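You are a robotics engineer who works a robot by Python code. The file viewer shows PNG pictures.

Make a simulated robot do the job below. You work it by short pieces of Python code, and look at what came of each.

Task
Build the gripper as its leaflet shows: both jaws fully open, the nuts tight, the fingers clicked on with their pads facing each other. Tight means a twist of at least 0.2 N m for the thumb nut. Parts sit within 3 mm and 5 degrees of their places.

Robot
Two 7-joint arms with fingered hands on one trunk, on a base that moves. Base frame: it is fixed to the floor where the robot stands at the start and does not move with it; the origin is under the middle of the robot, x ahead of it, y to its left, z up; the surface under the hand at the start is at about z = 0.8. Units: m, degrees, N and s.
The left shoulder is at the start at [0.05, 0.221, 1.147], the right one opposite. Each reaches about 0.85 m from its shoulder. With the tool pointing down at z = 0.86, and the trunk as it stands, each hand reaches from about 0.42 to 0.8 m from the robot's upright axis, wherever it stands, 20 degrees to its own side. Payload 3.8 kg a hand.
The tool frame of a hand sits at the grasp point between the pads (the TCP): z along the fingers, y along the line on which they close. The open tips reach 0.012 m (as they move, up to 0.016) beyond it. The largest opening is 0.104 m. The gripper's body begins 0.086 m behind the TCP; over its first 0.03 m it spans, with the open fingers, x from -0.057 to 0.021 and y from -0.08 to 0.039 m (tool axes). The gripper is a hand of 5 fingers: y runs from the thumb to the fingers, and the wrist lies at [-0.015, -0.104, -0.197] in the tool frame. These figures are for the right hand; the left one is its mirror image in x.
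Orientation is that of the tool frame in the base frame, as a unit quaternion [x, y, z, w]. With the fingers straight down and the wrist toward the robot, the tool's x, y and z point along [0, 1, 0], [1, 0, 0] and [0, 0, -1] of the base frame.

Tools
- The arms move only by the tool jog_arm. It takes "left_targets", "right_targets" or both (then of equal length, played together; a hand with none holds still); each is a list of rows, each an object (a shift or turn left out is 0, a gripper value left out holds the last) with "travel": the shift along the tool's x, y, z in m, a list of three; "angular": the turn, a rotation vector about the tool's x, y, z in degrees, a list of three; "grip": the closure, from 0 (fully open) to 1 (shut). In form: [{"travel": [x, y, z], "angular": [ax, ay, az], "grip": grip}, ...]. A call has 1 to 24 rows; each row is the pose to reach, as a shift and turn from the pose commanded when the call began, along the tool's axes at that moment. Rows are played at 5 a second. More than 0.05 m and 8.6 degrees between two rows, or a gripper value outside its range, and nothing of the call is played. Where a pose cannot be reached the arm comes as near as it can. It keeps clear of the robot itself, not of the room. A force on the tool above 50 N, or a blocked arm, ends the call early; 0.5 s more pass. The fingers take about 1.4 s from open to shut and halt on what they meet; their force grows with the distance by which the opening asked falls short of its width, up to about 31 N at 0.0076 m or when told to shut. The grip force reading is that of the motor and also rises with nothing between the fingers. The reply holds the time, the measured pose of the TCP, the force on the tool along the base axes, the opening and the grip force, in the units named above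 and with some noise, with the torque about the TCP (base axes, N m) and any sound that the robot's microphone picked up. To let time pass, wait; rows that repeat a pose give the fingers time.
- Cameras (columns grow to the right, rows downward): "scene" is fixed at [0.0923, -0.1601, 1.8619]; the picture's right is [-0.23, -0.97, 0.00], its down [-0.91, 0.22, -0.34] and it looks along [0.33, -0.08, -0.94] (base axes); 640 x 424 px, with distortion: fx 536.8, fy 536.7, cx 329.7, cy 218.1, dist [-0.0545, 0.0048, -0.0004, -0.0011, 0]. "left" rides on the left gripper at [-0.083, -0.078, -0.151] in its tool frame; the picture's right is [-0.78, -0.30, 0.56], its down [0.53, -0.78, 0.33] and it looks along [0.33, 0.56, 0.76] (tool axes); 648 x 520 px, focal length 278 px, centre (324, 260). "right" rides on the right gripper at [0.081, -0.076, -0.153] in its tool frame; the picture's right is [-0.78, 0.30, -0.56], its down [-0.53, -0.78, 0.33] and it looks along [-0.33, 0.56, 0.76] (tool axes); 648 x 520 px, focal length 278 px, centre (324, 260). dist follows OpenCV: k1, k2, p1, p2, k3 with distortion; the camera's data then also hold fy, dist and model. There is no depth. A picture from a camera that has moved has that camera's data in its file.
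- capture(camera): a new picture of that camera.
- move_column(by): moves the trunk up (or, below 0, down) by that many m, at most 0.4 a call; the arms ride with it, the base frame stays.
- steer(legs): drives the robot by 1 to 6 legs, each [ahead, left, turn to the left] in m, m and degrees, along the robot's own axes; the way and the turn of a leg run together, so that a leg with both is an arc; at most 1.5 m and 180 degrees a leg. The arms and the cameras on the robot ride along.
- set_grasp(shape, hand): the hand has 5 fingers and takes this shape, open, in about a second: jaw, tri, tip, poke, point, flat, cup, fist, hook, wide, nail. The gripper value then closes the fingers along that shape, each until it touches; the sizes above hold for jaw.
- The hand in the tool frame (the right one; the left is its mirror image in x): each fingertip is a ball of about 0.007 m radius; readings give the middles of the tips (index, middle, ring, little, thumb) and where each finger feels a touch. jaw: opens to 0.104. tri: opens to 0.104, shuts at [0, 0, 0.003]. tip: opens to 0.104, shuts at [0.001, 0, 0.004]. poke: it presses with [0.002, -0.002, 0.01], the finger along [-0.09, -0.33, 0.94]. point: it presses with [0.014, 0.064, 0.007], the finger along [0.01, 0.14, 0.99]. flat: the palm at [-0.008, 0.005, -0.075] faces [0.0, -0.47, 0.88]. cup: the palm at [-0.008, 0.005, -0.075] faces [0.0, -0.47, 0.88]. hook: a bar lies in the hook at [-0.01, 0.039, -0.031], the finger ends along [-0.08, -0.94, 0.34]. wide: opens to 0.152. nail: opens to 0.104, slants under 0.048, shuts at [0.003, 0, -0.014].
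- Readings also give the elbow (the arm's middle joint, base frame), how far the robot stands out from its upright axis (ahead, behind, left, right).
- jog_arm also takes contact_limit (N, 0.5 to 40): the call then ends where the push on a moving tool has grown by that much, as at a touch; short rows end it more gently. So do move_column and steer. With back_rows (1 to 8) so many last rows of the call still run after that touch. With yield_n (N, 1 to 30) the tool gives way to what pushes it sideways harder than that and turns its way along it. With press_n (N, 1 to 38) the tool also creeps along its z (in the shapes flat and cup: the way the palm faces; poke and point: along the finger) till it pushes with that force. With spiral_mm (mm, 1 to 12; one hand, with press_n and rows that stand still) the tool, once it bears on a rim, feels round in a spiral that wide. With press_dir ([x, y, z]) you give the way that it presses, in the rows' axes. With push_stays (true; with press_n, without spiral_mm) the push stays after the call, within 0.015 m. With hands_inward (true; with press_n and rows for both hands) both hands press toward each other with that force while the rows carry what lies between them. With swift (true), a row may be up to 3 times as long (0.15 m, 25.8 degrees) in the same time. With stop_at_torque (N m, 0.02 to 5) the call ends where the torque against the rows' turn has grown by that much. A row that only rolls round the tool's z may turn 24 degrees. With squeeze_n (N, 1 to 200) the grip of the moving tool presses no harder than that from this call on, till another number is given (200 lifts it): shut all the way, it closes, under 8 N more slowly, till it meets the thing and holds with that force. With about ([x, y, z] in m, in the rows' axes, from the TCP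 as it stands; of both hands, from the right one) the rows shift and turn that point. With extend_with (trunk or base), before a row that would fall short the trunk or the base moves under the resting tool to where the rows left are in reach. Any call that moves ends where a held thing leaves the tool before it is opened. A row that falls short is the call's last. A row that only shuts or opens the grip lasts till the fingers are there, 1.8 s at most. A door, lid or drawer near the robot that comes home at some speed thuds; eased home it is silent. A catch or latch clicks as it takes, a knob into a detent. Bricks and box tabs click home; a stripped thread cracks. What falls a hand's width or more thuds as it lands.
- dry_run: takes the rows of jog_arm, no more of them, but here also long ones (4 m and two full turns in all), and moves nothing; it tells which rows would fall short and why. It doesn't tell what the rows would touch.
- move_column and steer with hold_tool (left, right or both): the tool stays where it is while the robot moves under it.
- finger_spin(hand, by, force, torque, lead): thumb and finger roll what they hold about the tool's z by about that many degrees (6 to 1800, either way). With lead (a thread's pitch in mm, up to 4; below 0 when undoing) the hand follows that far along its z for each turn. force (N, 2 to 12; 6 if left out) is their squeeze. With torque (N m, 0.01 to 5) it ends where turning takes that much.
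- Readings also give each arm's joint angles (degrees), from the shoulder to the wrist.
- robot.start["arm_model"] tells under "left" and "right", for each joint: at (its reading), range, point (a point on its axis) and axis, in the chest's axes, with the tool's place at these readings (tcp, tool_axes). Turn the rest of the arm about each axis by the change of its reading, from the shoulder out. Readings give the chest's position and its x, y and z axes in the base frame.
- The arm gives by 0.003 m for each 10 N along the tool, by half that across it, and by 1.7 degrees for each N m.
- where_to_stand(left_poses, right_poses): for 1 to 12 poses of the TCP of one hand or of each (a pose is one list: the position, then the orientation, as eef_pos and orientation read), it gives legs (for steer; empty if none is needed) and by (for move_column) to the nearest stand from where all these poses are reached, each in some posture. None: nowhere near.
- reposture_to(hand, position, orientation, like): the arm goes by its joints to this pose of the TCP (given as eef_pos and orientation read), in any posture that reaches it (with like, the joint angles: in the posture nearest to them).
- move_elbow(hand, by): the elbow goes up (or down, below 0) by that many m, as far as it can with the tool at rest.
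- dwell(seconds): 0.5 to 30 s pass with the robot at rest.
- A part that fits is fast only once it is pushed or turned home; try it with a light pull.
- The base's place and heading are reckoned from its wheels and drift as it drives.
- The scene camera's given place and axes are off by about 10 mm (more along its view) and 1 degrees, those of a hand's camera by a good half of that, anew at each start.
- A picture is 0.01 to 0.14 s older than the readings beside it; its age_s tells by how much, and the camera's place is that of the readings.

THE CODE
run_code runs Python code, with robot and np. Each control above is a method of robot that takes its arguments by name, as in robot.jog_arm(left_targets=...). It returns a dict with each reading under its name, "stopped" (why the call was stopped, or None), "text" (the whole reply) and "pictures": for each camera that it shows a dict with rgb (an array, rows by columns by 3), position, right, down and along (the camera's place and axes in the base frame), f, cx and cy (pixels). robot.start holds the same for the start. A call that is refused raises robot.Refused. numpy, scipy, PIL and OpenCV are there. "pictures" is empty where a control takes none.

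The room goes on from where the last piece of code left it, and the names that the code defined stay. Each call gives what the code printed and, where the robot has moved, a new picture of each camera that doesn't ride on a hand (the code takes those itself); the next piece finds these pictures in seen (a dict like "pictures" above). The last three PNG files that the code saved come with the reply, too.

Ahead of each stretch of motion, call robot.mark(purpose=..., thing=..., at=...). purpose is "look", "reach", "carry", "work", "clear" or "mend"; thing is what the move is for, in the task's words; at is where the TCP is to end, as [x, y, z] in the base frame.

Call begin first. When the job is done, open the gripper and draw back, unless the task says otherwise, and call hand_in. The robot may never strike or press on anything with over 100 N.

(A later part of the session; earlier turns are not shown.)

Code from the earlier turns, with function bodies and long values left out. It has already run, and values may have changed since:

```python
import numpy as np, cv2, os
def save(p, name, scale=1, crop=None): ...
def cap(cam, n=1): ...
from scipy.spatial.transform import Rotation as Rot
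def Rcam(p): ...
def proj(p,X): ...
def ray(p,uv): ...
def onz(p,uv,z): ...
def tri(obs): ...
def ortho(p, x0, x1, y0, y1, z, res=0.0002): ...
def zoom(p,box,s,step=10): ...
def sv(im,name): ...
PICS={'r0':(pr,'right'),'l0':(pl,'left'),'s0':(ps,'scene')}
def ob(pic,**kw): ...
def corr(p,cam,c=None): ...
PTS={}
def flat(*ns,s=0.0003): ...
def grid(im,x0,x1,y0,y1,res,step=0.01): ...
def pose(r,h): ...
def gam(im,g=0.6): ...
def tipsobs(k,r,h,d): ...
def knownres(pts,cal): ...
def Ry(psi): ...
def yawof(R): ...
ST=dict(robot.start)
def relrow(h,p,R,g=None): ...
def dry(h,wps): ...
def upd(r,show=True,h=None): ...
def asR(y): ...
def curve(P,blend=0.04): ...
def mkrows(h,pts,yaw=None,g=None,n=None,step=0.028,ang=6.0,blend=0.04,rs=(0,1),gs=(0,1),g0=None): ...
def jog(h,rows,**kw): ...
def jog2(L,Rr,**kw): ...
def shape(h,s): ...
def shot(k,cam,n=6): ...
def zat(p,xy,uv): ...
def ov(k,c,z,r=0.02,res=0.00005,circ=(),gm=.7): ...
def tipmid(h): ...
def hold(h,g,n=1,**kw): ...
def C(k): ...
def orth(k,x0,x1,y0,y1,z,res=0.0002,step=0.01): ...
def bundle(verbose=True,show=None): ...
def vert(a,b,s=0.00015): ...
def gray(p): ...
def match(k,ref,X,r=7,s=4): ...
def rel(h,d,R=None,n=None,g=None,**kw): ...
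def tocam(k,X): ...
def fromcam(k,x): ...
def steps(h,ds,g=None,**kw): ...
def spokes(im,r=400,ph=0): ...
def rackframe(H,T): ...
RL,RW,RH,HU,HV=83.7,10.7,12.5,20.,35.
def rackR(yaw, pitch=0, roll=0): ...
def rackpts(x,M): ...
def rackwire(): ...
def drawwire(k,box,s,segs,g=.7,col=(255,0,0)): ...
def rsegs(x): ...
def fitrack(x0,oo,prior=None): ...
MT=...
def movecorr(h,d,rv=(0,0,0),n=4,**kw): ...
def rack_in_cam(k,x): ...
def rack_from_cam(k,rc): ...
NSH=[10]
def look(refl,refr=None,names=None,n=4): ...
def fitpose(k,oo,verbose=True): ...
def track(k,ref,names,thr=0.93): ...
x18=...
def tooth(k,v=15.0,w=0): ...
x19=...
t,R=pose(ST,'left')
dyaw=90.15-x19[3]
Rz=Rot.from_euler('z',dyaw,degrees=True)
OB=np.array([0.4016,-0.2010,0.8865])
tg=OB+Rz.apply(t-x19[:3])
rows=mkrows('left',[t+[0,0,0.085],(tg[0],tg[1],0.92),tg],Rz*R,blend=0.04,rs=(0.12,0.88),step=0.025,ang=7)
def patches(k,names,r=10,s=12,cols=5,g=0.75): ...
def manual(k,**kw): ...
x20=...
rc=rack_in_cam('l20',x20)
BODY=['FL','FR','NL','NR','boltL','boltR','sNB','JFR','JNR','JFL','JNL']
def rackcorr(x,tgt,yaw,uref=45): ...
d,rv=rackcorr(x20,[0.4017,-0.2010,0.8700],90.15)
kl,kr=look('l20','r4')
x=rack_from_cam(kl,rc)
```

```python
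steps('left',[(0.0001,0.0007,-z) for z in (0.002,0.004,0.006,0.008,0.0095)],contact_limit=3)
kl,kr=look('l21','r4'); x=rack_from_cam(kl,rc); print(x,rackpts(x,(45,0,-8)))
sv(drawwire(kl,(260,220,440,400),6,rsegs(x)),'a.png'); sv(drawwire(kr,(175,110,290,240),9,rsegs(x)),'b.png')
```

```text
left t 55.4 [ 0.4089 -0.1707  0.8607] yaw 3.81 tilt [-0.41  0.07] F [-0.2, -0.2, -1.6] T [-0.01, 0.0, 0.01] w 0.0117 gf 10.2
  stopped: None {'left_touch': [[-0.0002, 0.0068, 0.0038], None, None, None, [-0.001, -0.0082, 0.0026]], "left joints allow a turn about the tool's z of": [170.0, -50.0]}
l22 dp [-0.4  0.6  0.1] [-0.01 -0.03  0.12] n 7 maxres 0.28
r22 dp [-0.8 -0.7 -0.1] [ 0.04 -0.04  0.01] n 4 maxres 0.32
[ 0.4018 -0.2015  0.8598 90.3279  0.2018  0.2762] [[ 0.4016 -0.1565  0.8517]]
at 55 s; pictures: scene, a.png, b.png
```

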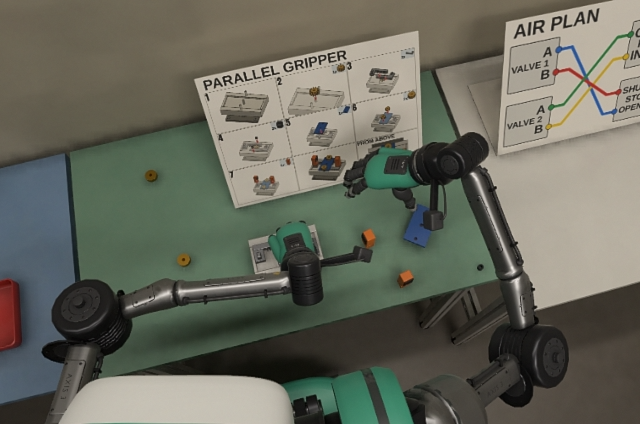

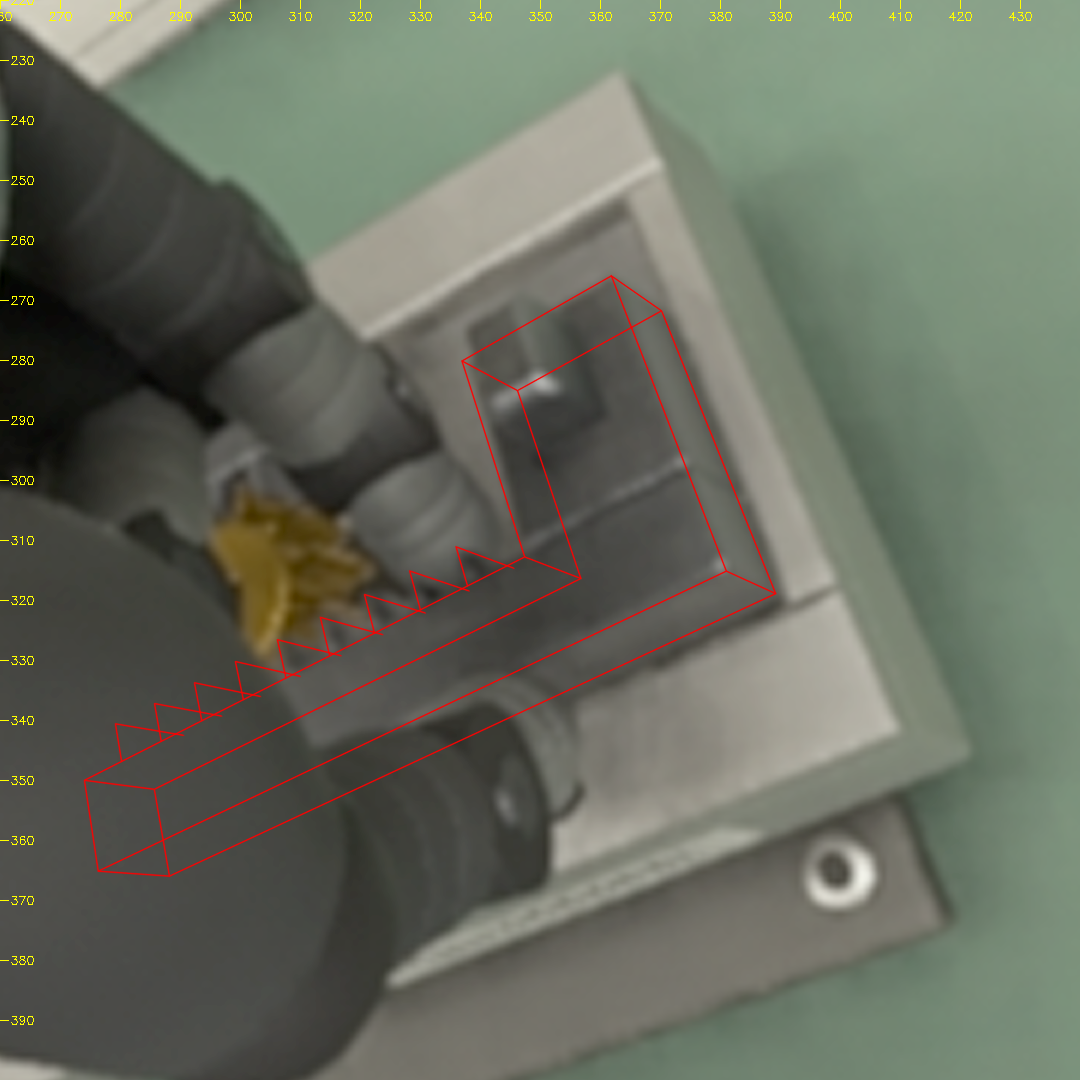

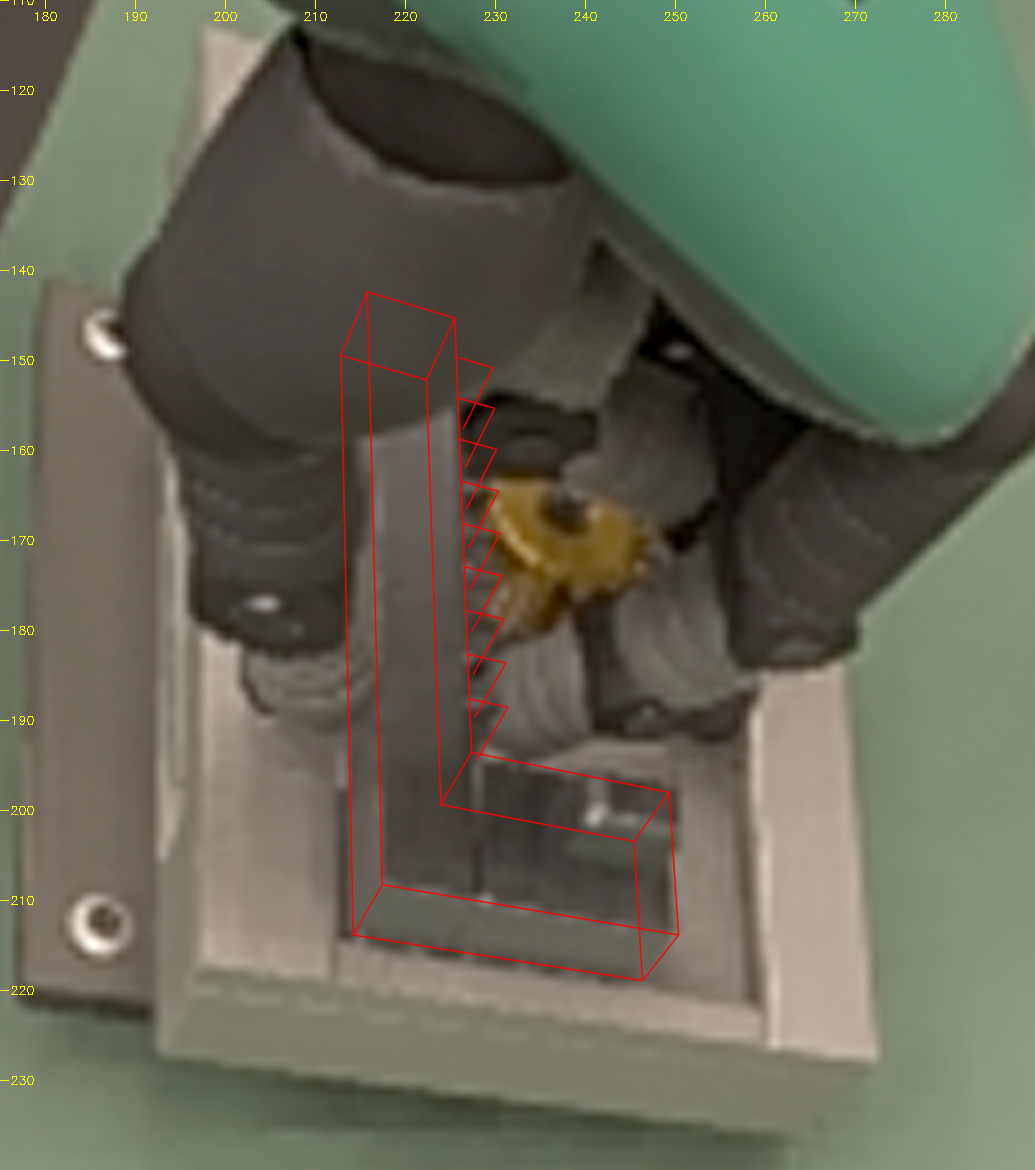

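```python
steps('left',[(0.0001,0.0002,-z) for z in (0.0015,0.0025,0.0035,0.0045,0.0055)],contact_limit=2.5)
kl,kr=look('l22',None); x=rack_from_cam(kl,rc); print(x,rackpts(x,(45,0,-8)))
if x[2]<0.8582:
    robot.mark(purpose='clear',thing='second jaw rack',at=[0.409,-0.17,0.89])
    steps('left',[(0,0,0.0002),(0,0,0.0004),(0,0,0.0006)],g=[0.85,0.81,0.79])
    kl,kr=look('l22','r4')
xB=np.array([0.4013,-0.2018,0.854,90.15,0,0])
sv(drawwire(kl,(260,220,440,400),6,rsegs(xB)),'a.png'); sv(drawwire(kr,(175,110,290,240),9,rsegs(xB)),'b.png')
```

```text
left t 57.1 [ 0.4107 -0.1703  0.8588] yaw 3.81 tilt [-0.41  0.07] F [0.9, 0.2, -1.1] T [0.02, 0.03, -0.01] w 0.0112 gf 10.1
  stopped: stopped in row 5 (left hand): the force on the tool changed by as much as was asked; the commanded pose now lies on the row's line, as far along as the tool got {'left_touch': [[-0.0007, 0.0074, 0.0037], None, None, None, [-0.0009, -0.0092, 0.0029]], "left joints allow a turn about the tool's z of": [170.0, -50.0], 'stopped in row 5 (left hand)': "the force on the tool changed by as much as was asked; the commanded pose now lies on the row's line, as far along as the tool got"}
l23 dp [-1.2  0.7 -0.5] [-0.   -0.01 -0.02] n 8 maxres 1.21
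[ 0.4019 -0.2005  0.8571 90.3513  0.1759  0.3413] [[ 0.4016 -0.1556  0.849 ]]
left t 58.7 [ 0.4103 -0.1704  0.8593] yaw 3.81 tilt [-0.41  0.07] F [-0.9, -0.5, 0.2] T [-0.01, 0.03, -0.01] w 0.0223 gf 0.1
  stopped: None {"left joints allow a turn about the tool's z of": [170.0, -50.0]}
l24 dp [-1.1  0.6 -0.5] [-0.01 -0.03  0.01] n 6 maxres 0.12
r24 dp [-0.7 -0.7 -0.1] [ 0.05 -0.05  0.01] n 3 maxres 0.22
at 59 s; pictures: scene, a.png, b.png
```

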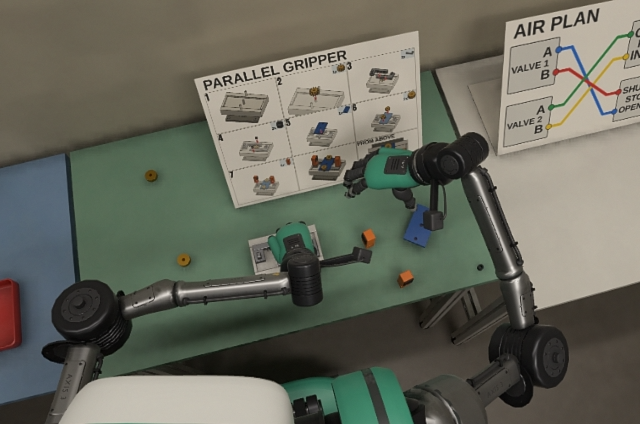

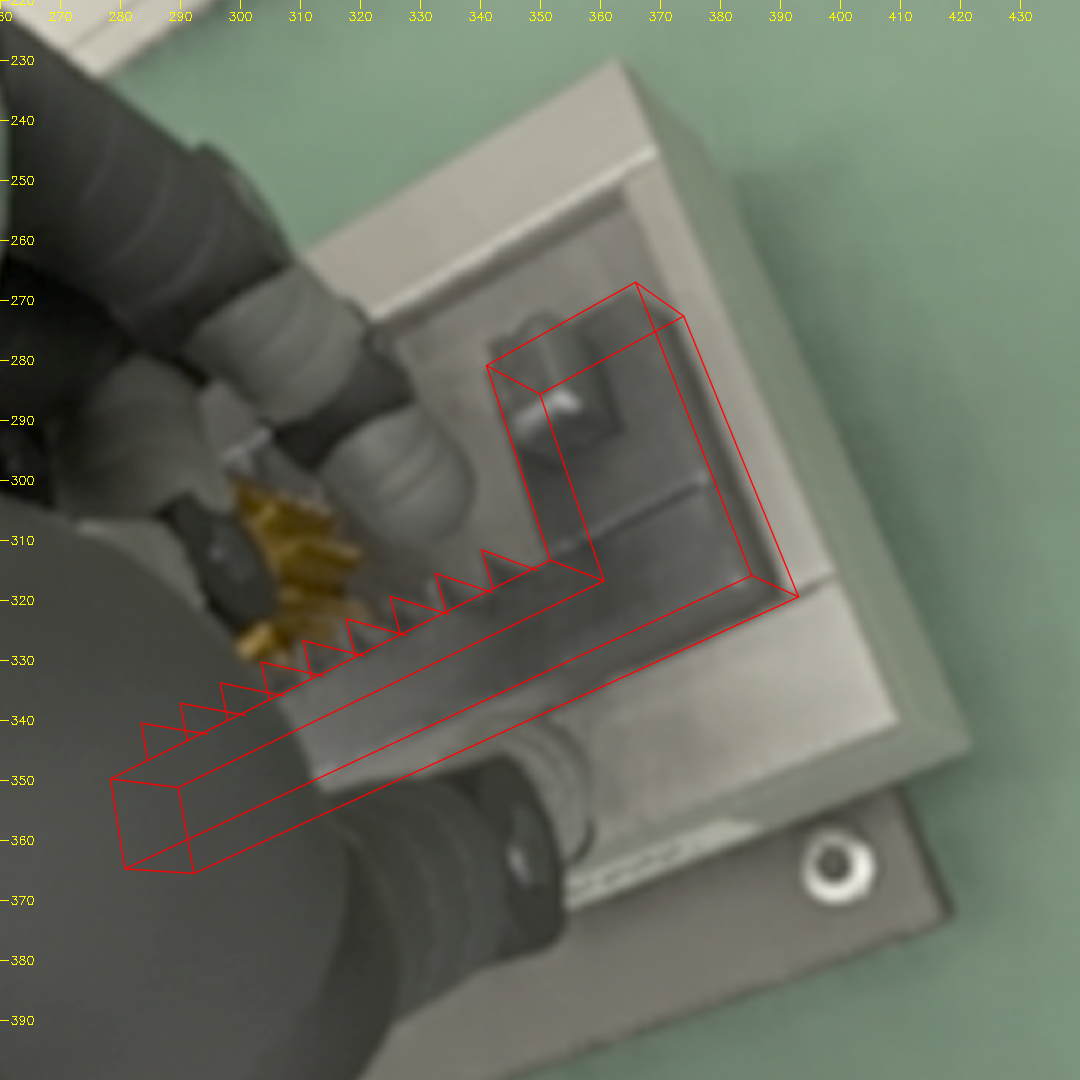

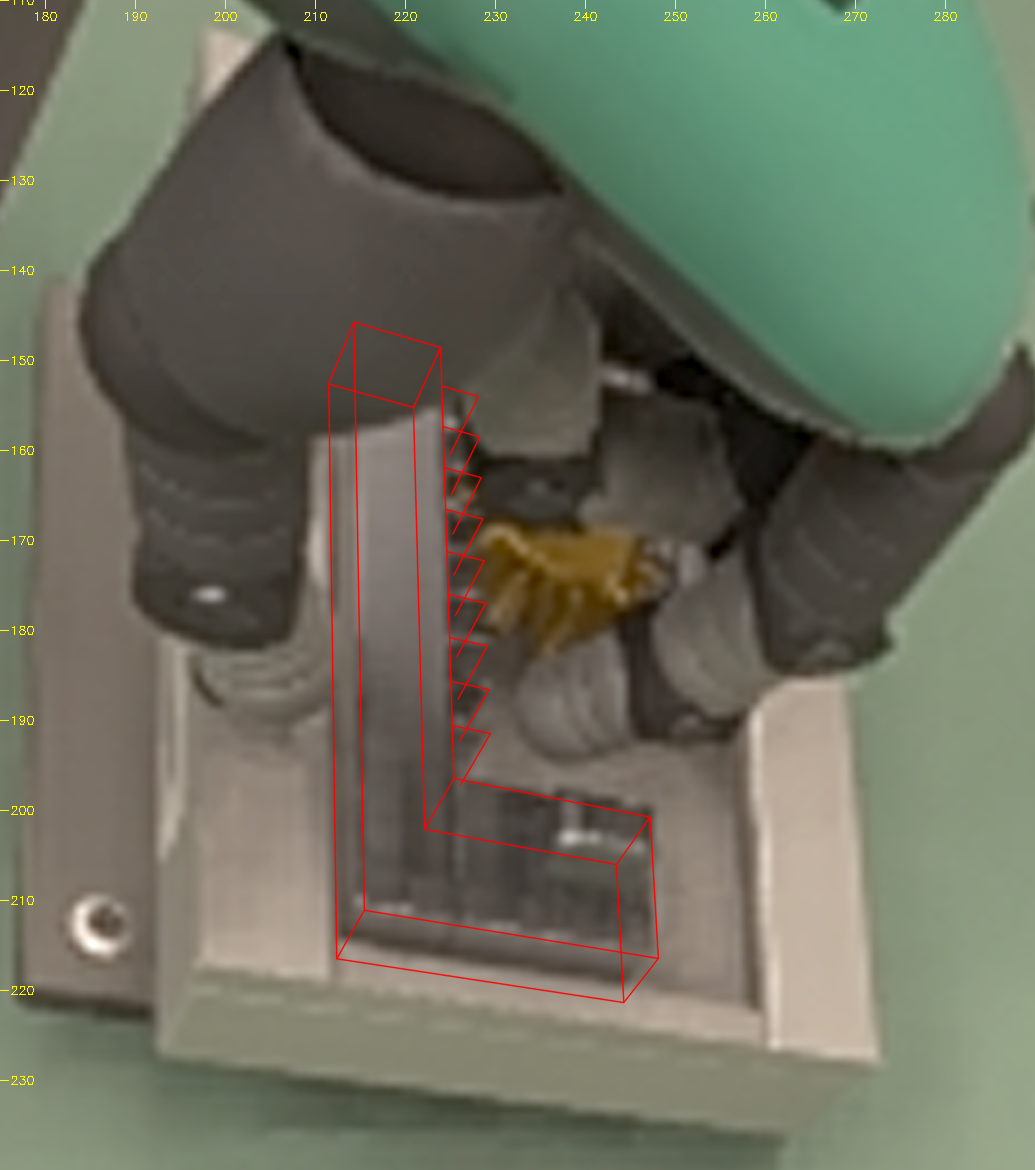

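```python
robot.mark(purpose='work',thing='second jaw rack',at=[0.410,-0.177,0.859])
steps('left',[(0,-d,0) for d in (0.002,0.0035,0.0045,0.0055,0.0065,0.0075)],contact_limit=2.5)
kl,kr=look('l22','r4')
sv(drawwire(kl,(260,220,440,400),6,rsegs(xB)),'a.png'); sv(drawwire(kr,(175,110,290,240),9,rsegs(xB)),'b.png')
S1=C('s1'); 
print(onz(S1,(407,189),0.808),onz(S1,(480.5,266.5),0.808))
sv(gam(zoom(PICS['l4'][0],(370,25,648,195),5),.8),'c.png')
```

```text
left t 60.2 [ 0.4096 -0.1772  0.8594] yaw 4.05 tilt [-0.4 -0.1] F [-0.3, 1.1, -0.1] T [-0.01, -0.01, 0.05] w 0.0227 gf 0.0
  stopped: None {'left_touch': [[-0.006, 0.0167, 0.0031], None, None, None, None], "left joints allow a turn about the tool's z of": [170.0, -40.0]}
l25 dp [-0.6 -0.1 -1.2] [-0.01 -0.09  0.02] n 7 maxres 0.54
r25 dp [-0.7 -0.6 -0. ] [ 0.04 -0.04  0.  ] n 3 maxres 0.27
[ 0.5109 -0.4212  0.808 ] [ 0.3083 -0.516   0.808 ]
at 60 s; pictures: scene, a.png, b.png, c.png
```

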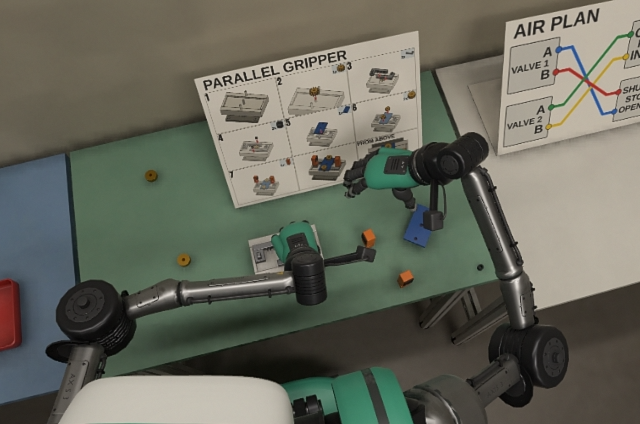

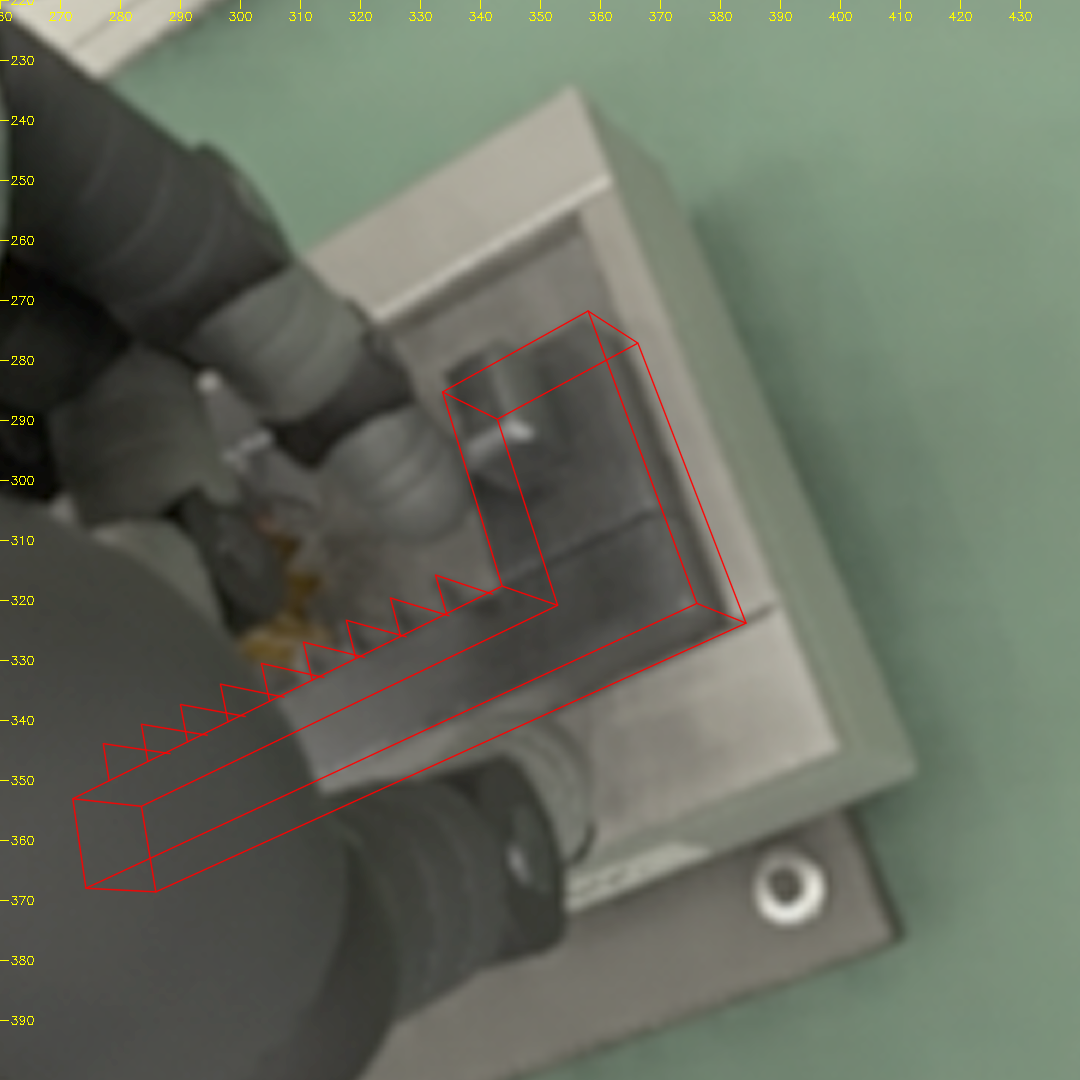

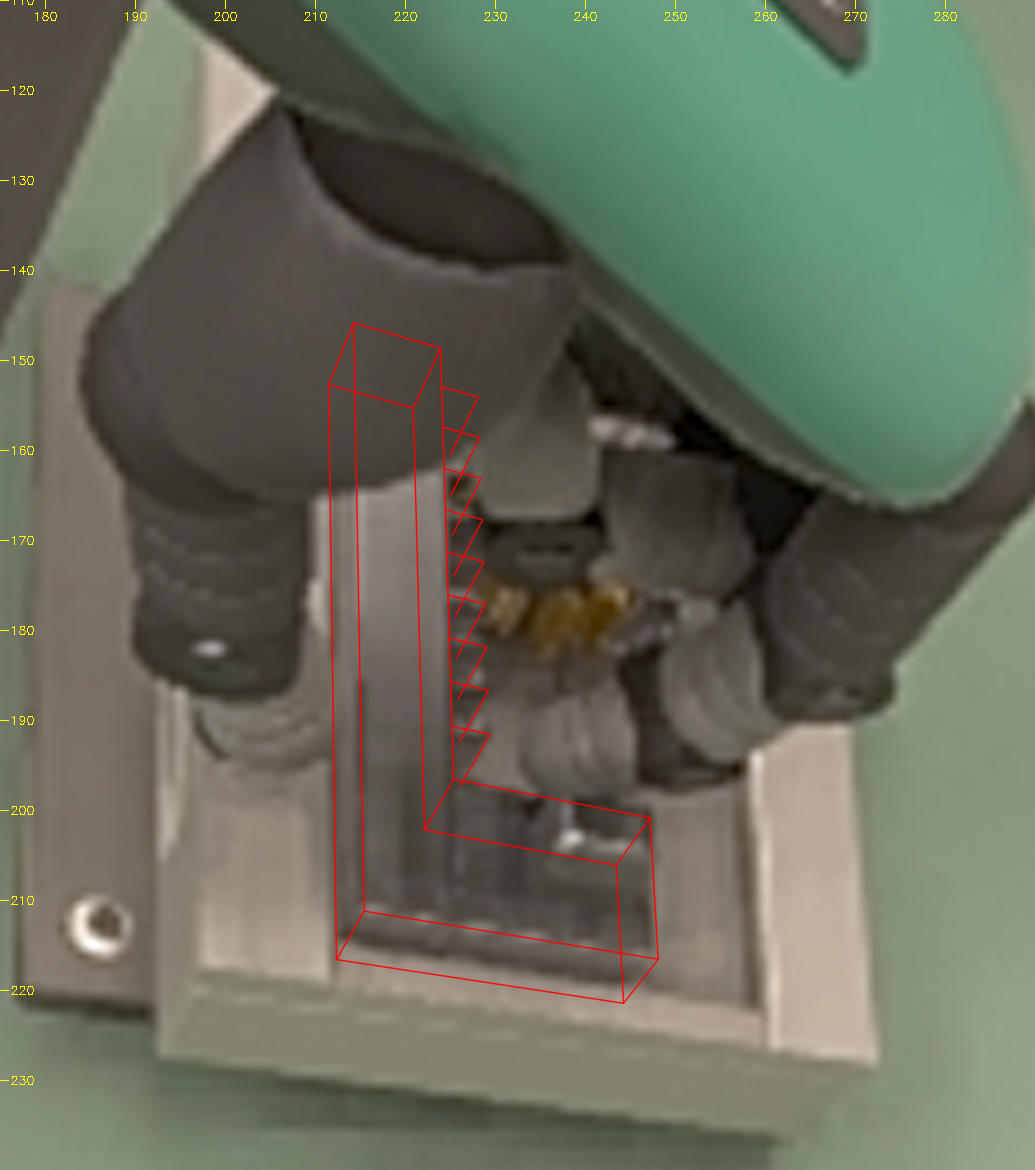

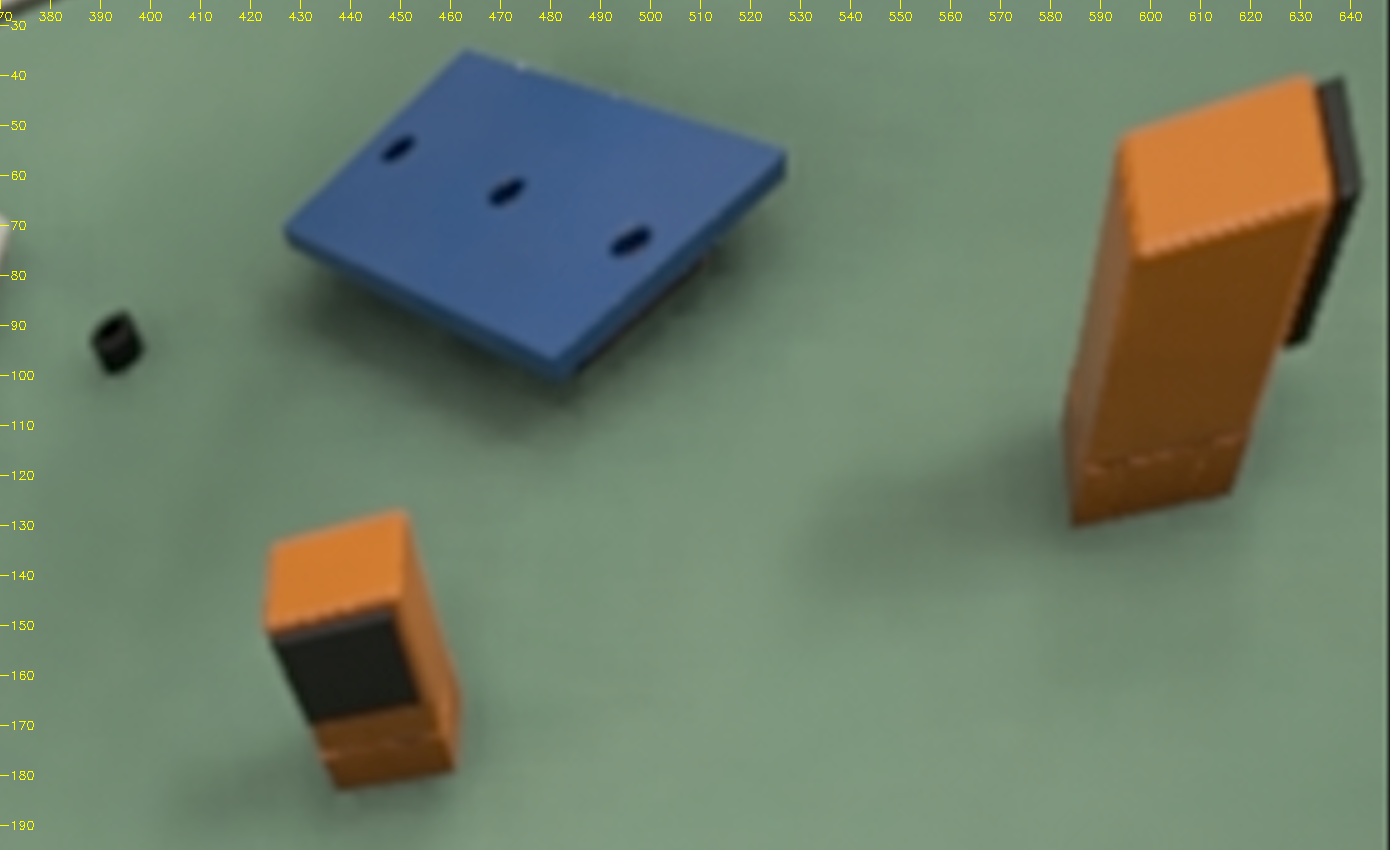

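```python
sp1=tri([(C('s1'),(406.8,188.9)),(C('l4'),(393.5,93.7))]); print(sp1)
for y in (90,75,60):
    print(y,dry('right',[((0.511,-0.421,0.87),y),((0.511,-0.421,0.811),y),((0.511,-0.421,0.9),y),((0.46,-0.139,0.9),y),((0.46,-0.139,0.86),y),((0.46,-0.139,0.9),y),((0.308,-0.516,0.9),y),((0.308,-0.516,0.811),y),((0.308,-0.516,0.9),y),((0.394,-0.139,0.9),y),((0.394,-0.139,0.86),y)])['text'])
L4=C('l4'); R1=C('r1')
f1=[tri([(L4,a),(R1,b)]) for a,b in [((424.2,133.8),(246.5,319)),((451.2,126.6),(224,324)),((449.8,144.7),(220.5,307.5)),((422.8,151.4),(242,303))]]
for f in f1: print(f)
sv(gam(zoom(PICS['r1'][0],(60,285,290,500),6),.9),'a.png')
```

```text
(array([ 0.5121, -0.4214,  0.8058]), [array([0., 0.]), array([-0.,  0.])])
90 every row is in reach
right fingertips at the last pose, as now bent (base frame): [[0.387, -0.082, 0.858], [0.404, -0.081, 0.857], [0.421, -0.081, 0.861], [0.436, -0.083, 0.88], [0.393, -0.199, 0.859]]
75 every row is in reach
right fingertips at the last pose, as now bent (base frame): [[0.402, -0.082, 0.858], [0.419, -0.085, 0.857], [0.435, -0.09, 0.861], [0.449, -0.096, 0.88], [0.378, -0.197, 0.859]]
60 right hand would fall short: row 10, 11 (row 10: the arm would meet the other arm; short by 0.019 m and 0.0 degrees; the last pose is in reach with the trunk moved by -0.15 m; with extend_with the robot looks for a place from which the rows are in reach)
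right fingertips at the last pose, as now bent (base frame): [[0.417, -0.086, 0.858], [0.432, -0.094, 0.857], [0.447, -0.102, 0.861], [0.459, -0.112, 0.88], [0.363, -0.191, 0.859]]
(array([ 0.4301, -0.3142,  0.8525]), [array([0., 0.]), array([ 0., -0.])])
(array([ 0.4085, -0.3179,  0.8529]), [array([ 0.2, -0. ]), array([ 0.2, -0. ])])
(array([ 0.4061, -0.302 ,  0.8507]), [array([ 0.1, -0. ]), array([ 0.1, -0. ])])
(array([ 0.4271, -0.2979,  0.8503]), [array([0.2, 0. ]), array([ 0.1, -0. ])])
at 60 s; pictures: scene, a.png
```

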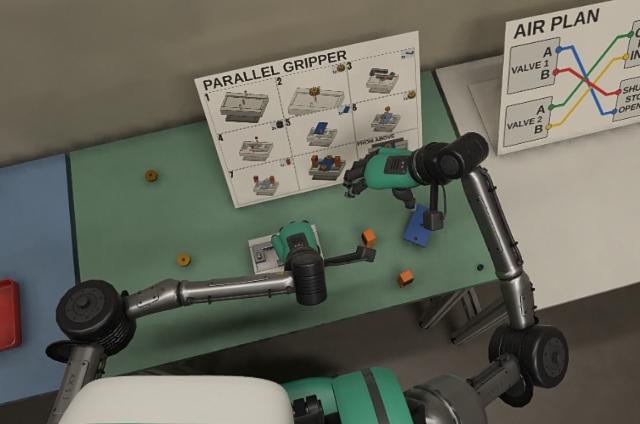

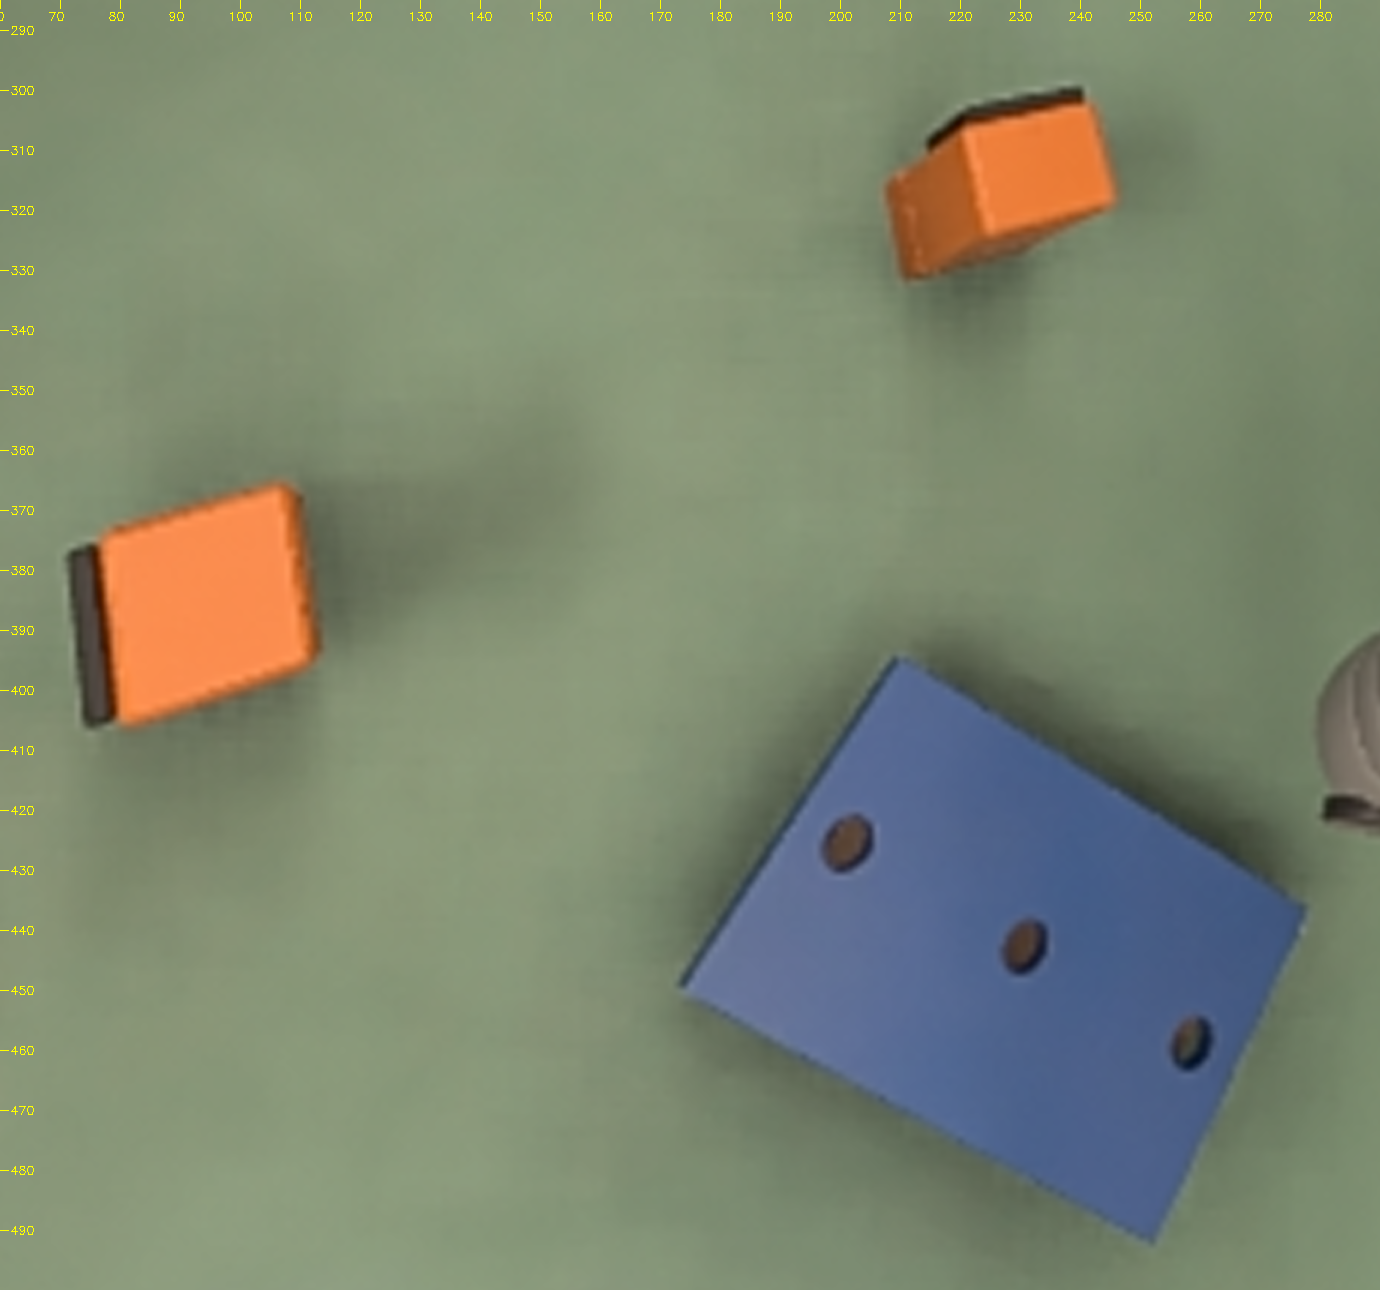

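```python
robot.mark(purpose='clear',thing='second jaw rack',at=[0.41,-0.173,0.88])
steps('left',[(0,0.003,0.001),(0,0.004,0.008),(0,0.004,0.022)])
robot.mark(purpose='reach',thing='first spacer',at=[0.512,-0.4214,0.811])
shape('right','tip')
t,_=pose(ST,'left')
L=mkrows('left',[t+[0,0,0.035],(0.4728,0.0696,0.915),(0.4728,0.0696,0.865)],-60,g=0.6,n=15,rs=(0.1,0.9),gs=(0.2,0.8))
Rr=mkrows('right',[(0.512,-0.4214,0.91),(0.512,-0.4214,0.84)],85,g=0.75,n=15,blend=0.05,gs=(0,0.7))
print(robot.dry_run(left_targets=L,right_targets=Rr)['text'])
jog2(L,Rr)
a=shot('l26','left'); b=shot('r26','right'); shot('s26','scene')
track('l26','l4',BODY); print(np.array(ST['right_fingertips']))
save(a,'a.png',2); save(b,'b.png',2)
sv(gam(zoom(b,(260,260,360,400),8),.7),'c.png')
```

```text
left t 61.3 [ 0.41   -0.1722  0.8801] yaw 3.81 tilt [-0.32 -0.01] F [-0.7, -0.4, 0.1] T [-0.02, 0.01, 0.02] w 0.0227 gf 0.2
  stopped: None {"left joints allow a turn about the tool's z of": [170.0, -50.0]}
right t 62.2 [ 0.4414 -0.3287  0.9705] yaw 60.09 tilt [ 0.22 -0.06] F [0.2, -0.5, 0.4] T [0.03, 0.02, -0.02] w 0.0977 gf 0.0
[[ 0.0001  0.0578  0.0015]
 [-0.0096 -0.0031 -0.0426]
 [-0.0249 -0.0062 -0.0516]
 [-0.0372 -0.0084 -0.057 ]
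 [ 0.0002 -0.0588  0.0019]]
every row is in reach
left fingertips at the last pose, as now bent (base frame): [[0.482, 0.053, 0.862], [0.478, 0.076, 0.913], [0.491, 0.087, 0.922], [0.5, 0.093, 0.928], [0.464, 0.084, 0.863]]
right fingertips at the last pose, as now bent (base frame): [[0.516, -0.364, 0.838], [0.52, -0.426, 0.883], [0.535, -0.431, 0.892], [0.547, -0.433, 0.899], [0.506, -0.48, 0.838]]
left t 65.8 [0.4731 0.0682 0.8654] yaw -59.73 tilt [0.08 0.14] F [-0.7, 0.9, -0.1] T [0.02, -0.02, -0.01] w 0.0407 gf 0.0
right t 65.8 [ 0.5113 -0.4197  0.8398] yaw 84.96 tilt [-0.11  0.12] F [0.3, -0.1, 0.8] T [0.0, 0.0, 0.01] w 0.0261 gf 0.0
  stopped: None {"left joints allow a turn about the tool's z of": [170.0, -160.0], "right joints allow a turn about the tool's z of": [170.0, -80.0]}
l26 dp [0.3 0.3 0.4] [-0.02  0.02  0.04] n 2 maxres 0.08
[[ 0.0002  0.0195  0.0047]
 [-0.0092 -0.0037 -0.0469]
 [-0.0248 -0.0066 -0.0552]
 [-0.0362 -0.0077 -0.0617]
 [ 0.0008 -0.0209  0.0038]]
at 66 s; pictures: scene, a.png, b.png, c.png
```

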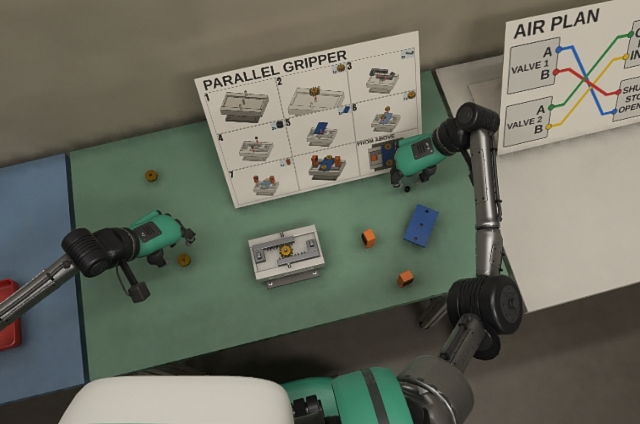

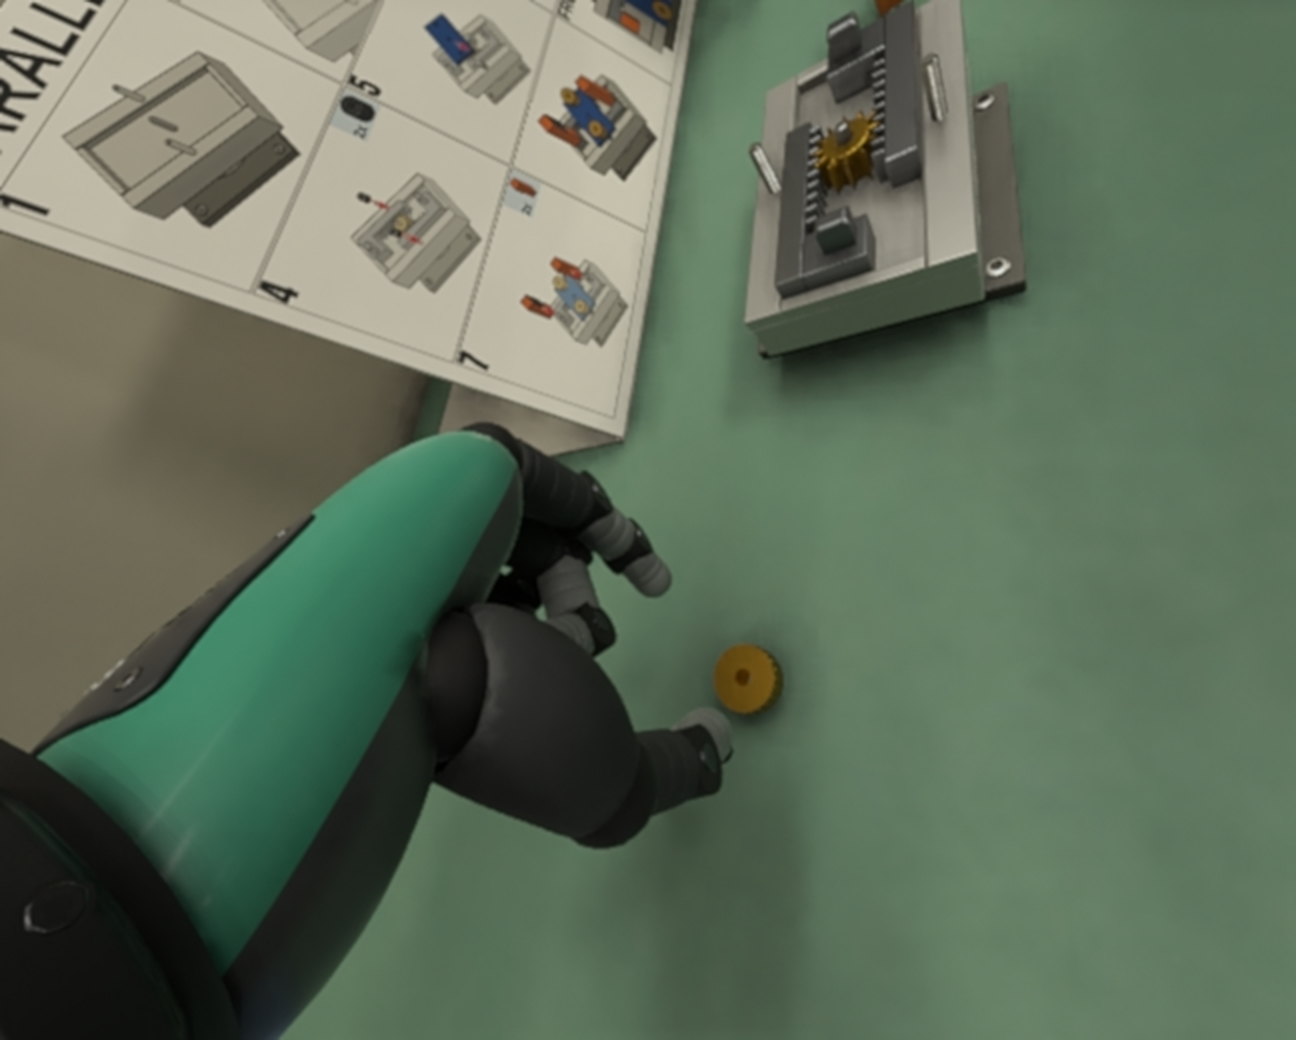

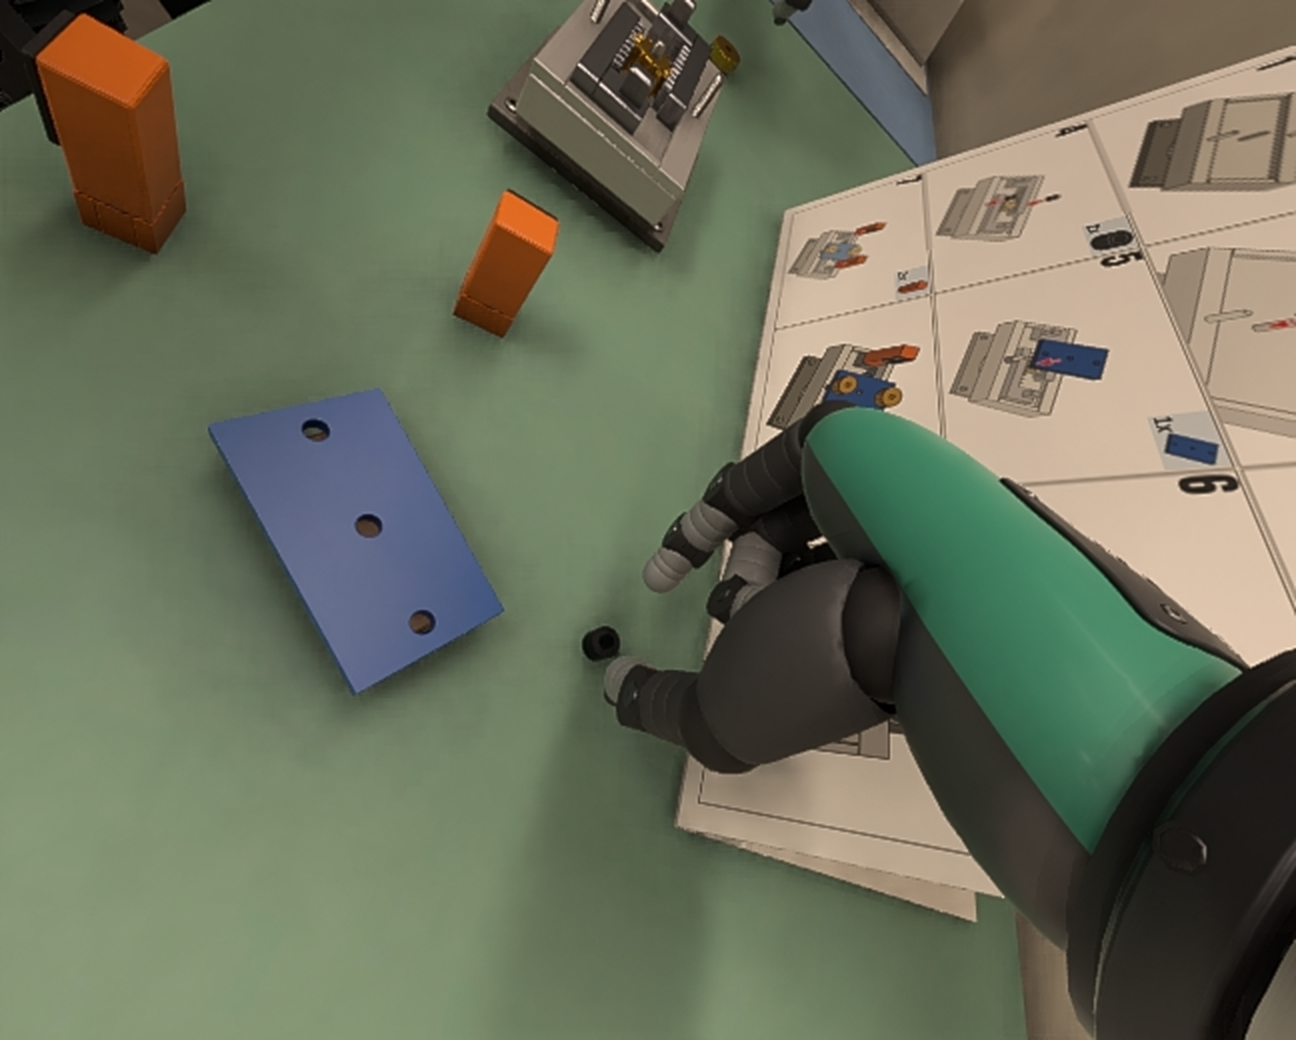

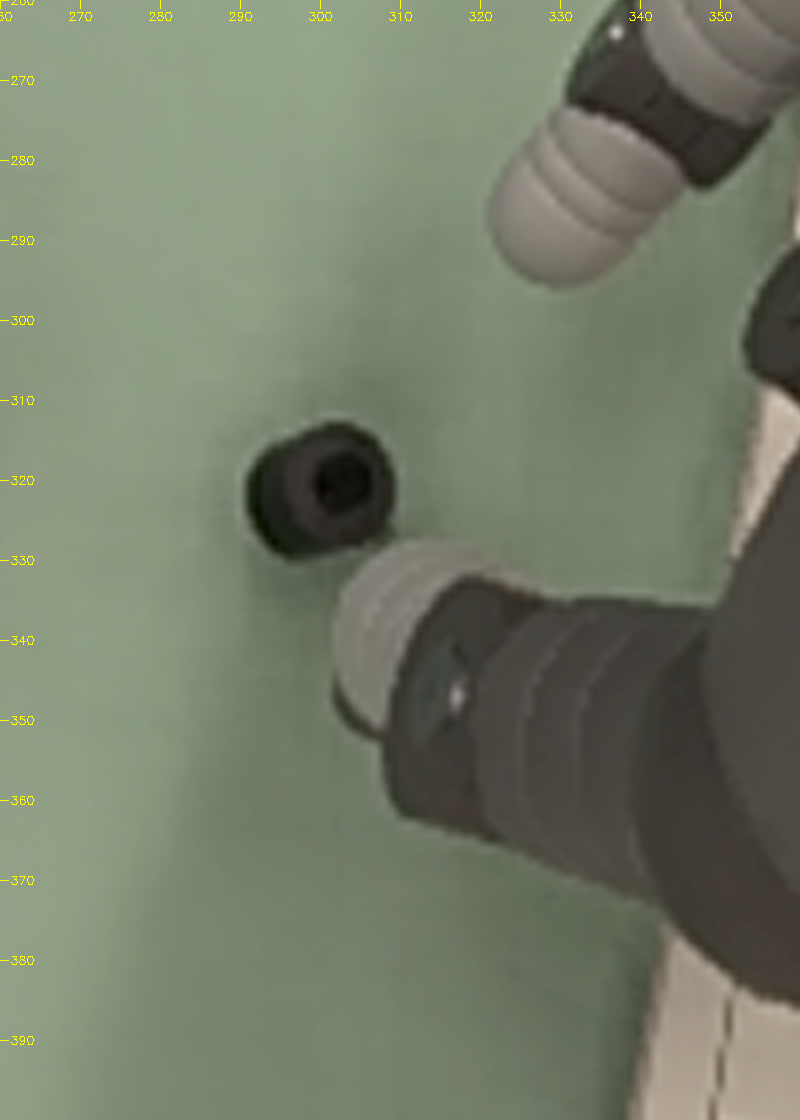

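```python
sv(patches('r26',['covF','covM',('covN',157.7,215.2),'FR','NR','sFT','sFB','boltR',('c1',104.5,214),('c2',189.5,194.5),('c3',252,305),('c4',178.5,347)],cols=6),'a.png')
sv(patches('l26',['FL','NL','FR','sNT','sNB','sFT','sFB','boltL','boltR','nutN','post'],cols=6),'b.png')
b=C('r26')
for z in (0.8085,0.8095,0.8105): print(onz(b,(302.8,320.3),z))
print(onz(b,(297.6,322.2),0.8007))
sv(np.hstack([ov('r26',(.512,-.4214),0.8097,r=.012,res=.00003,circ=(.003,.006),gm=.5),ov('r26',(.512,-.4214),0.8007,r=.012,res=.00003,circ=(.006,),gm=.5)]),'c.png')
```

```text
[ 0.5133 -0.4208  0.8085]
[ 0.5129 -0.4212  0.8095]
[ 0.5124 -0.4216  0.8105]
[ 0.5132 -0.421   0.8007]
at 66 s; pictures: a.png, b.png, c.png
```

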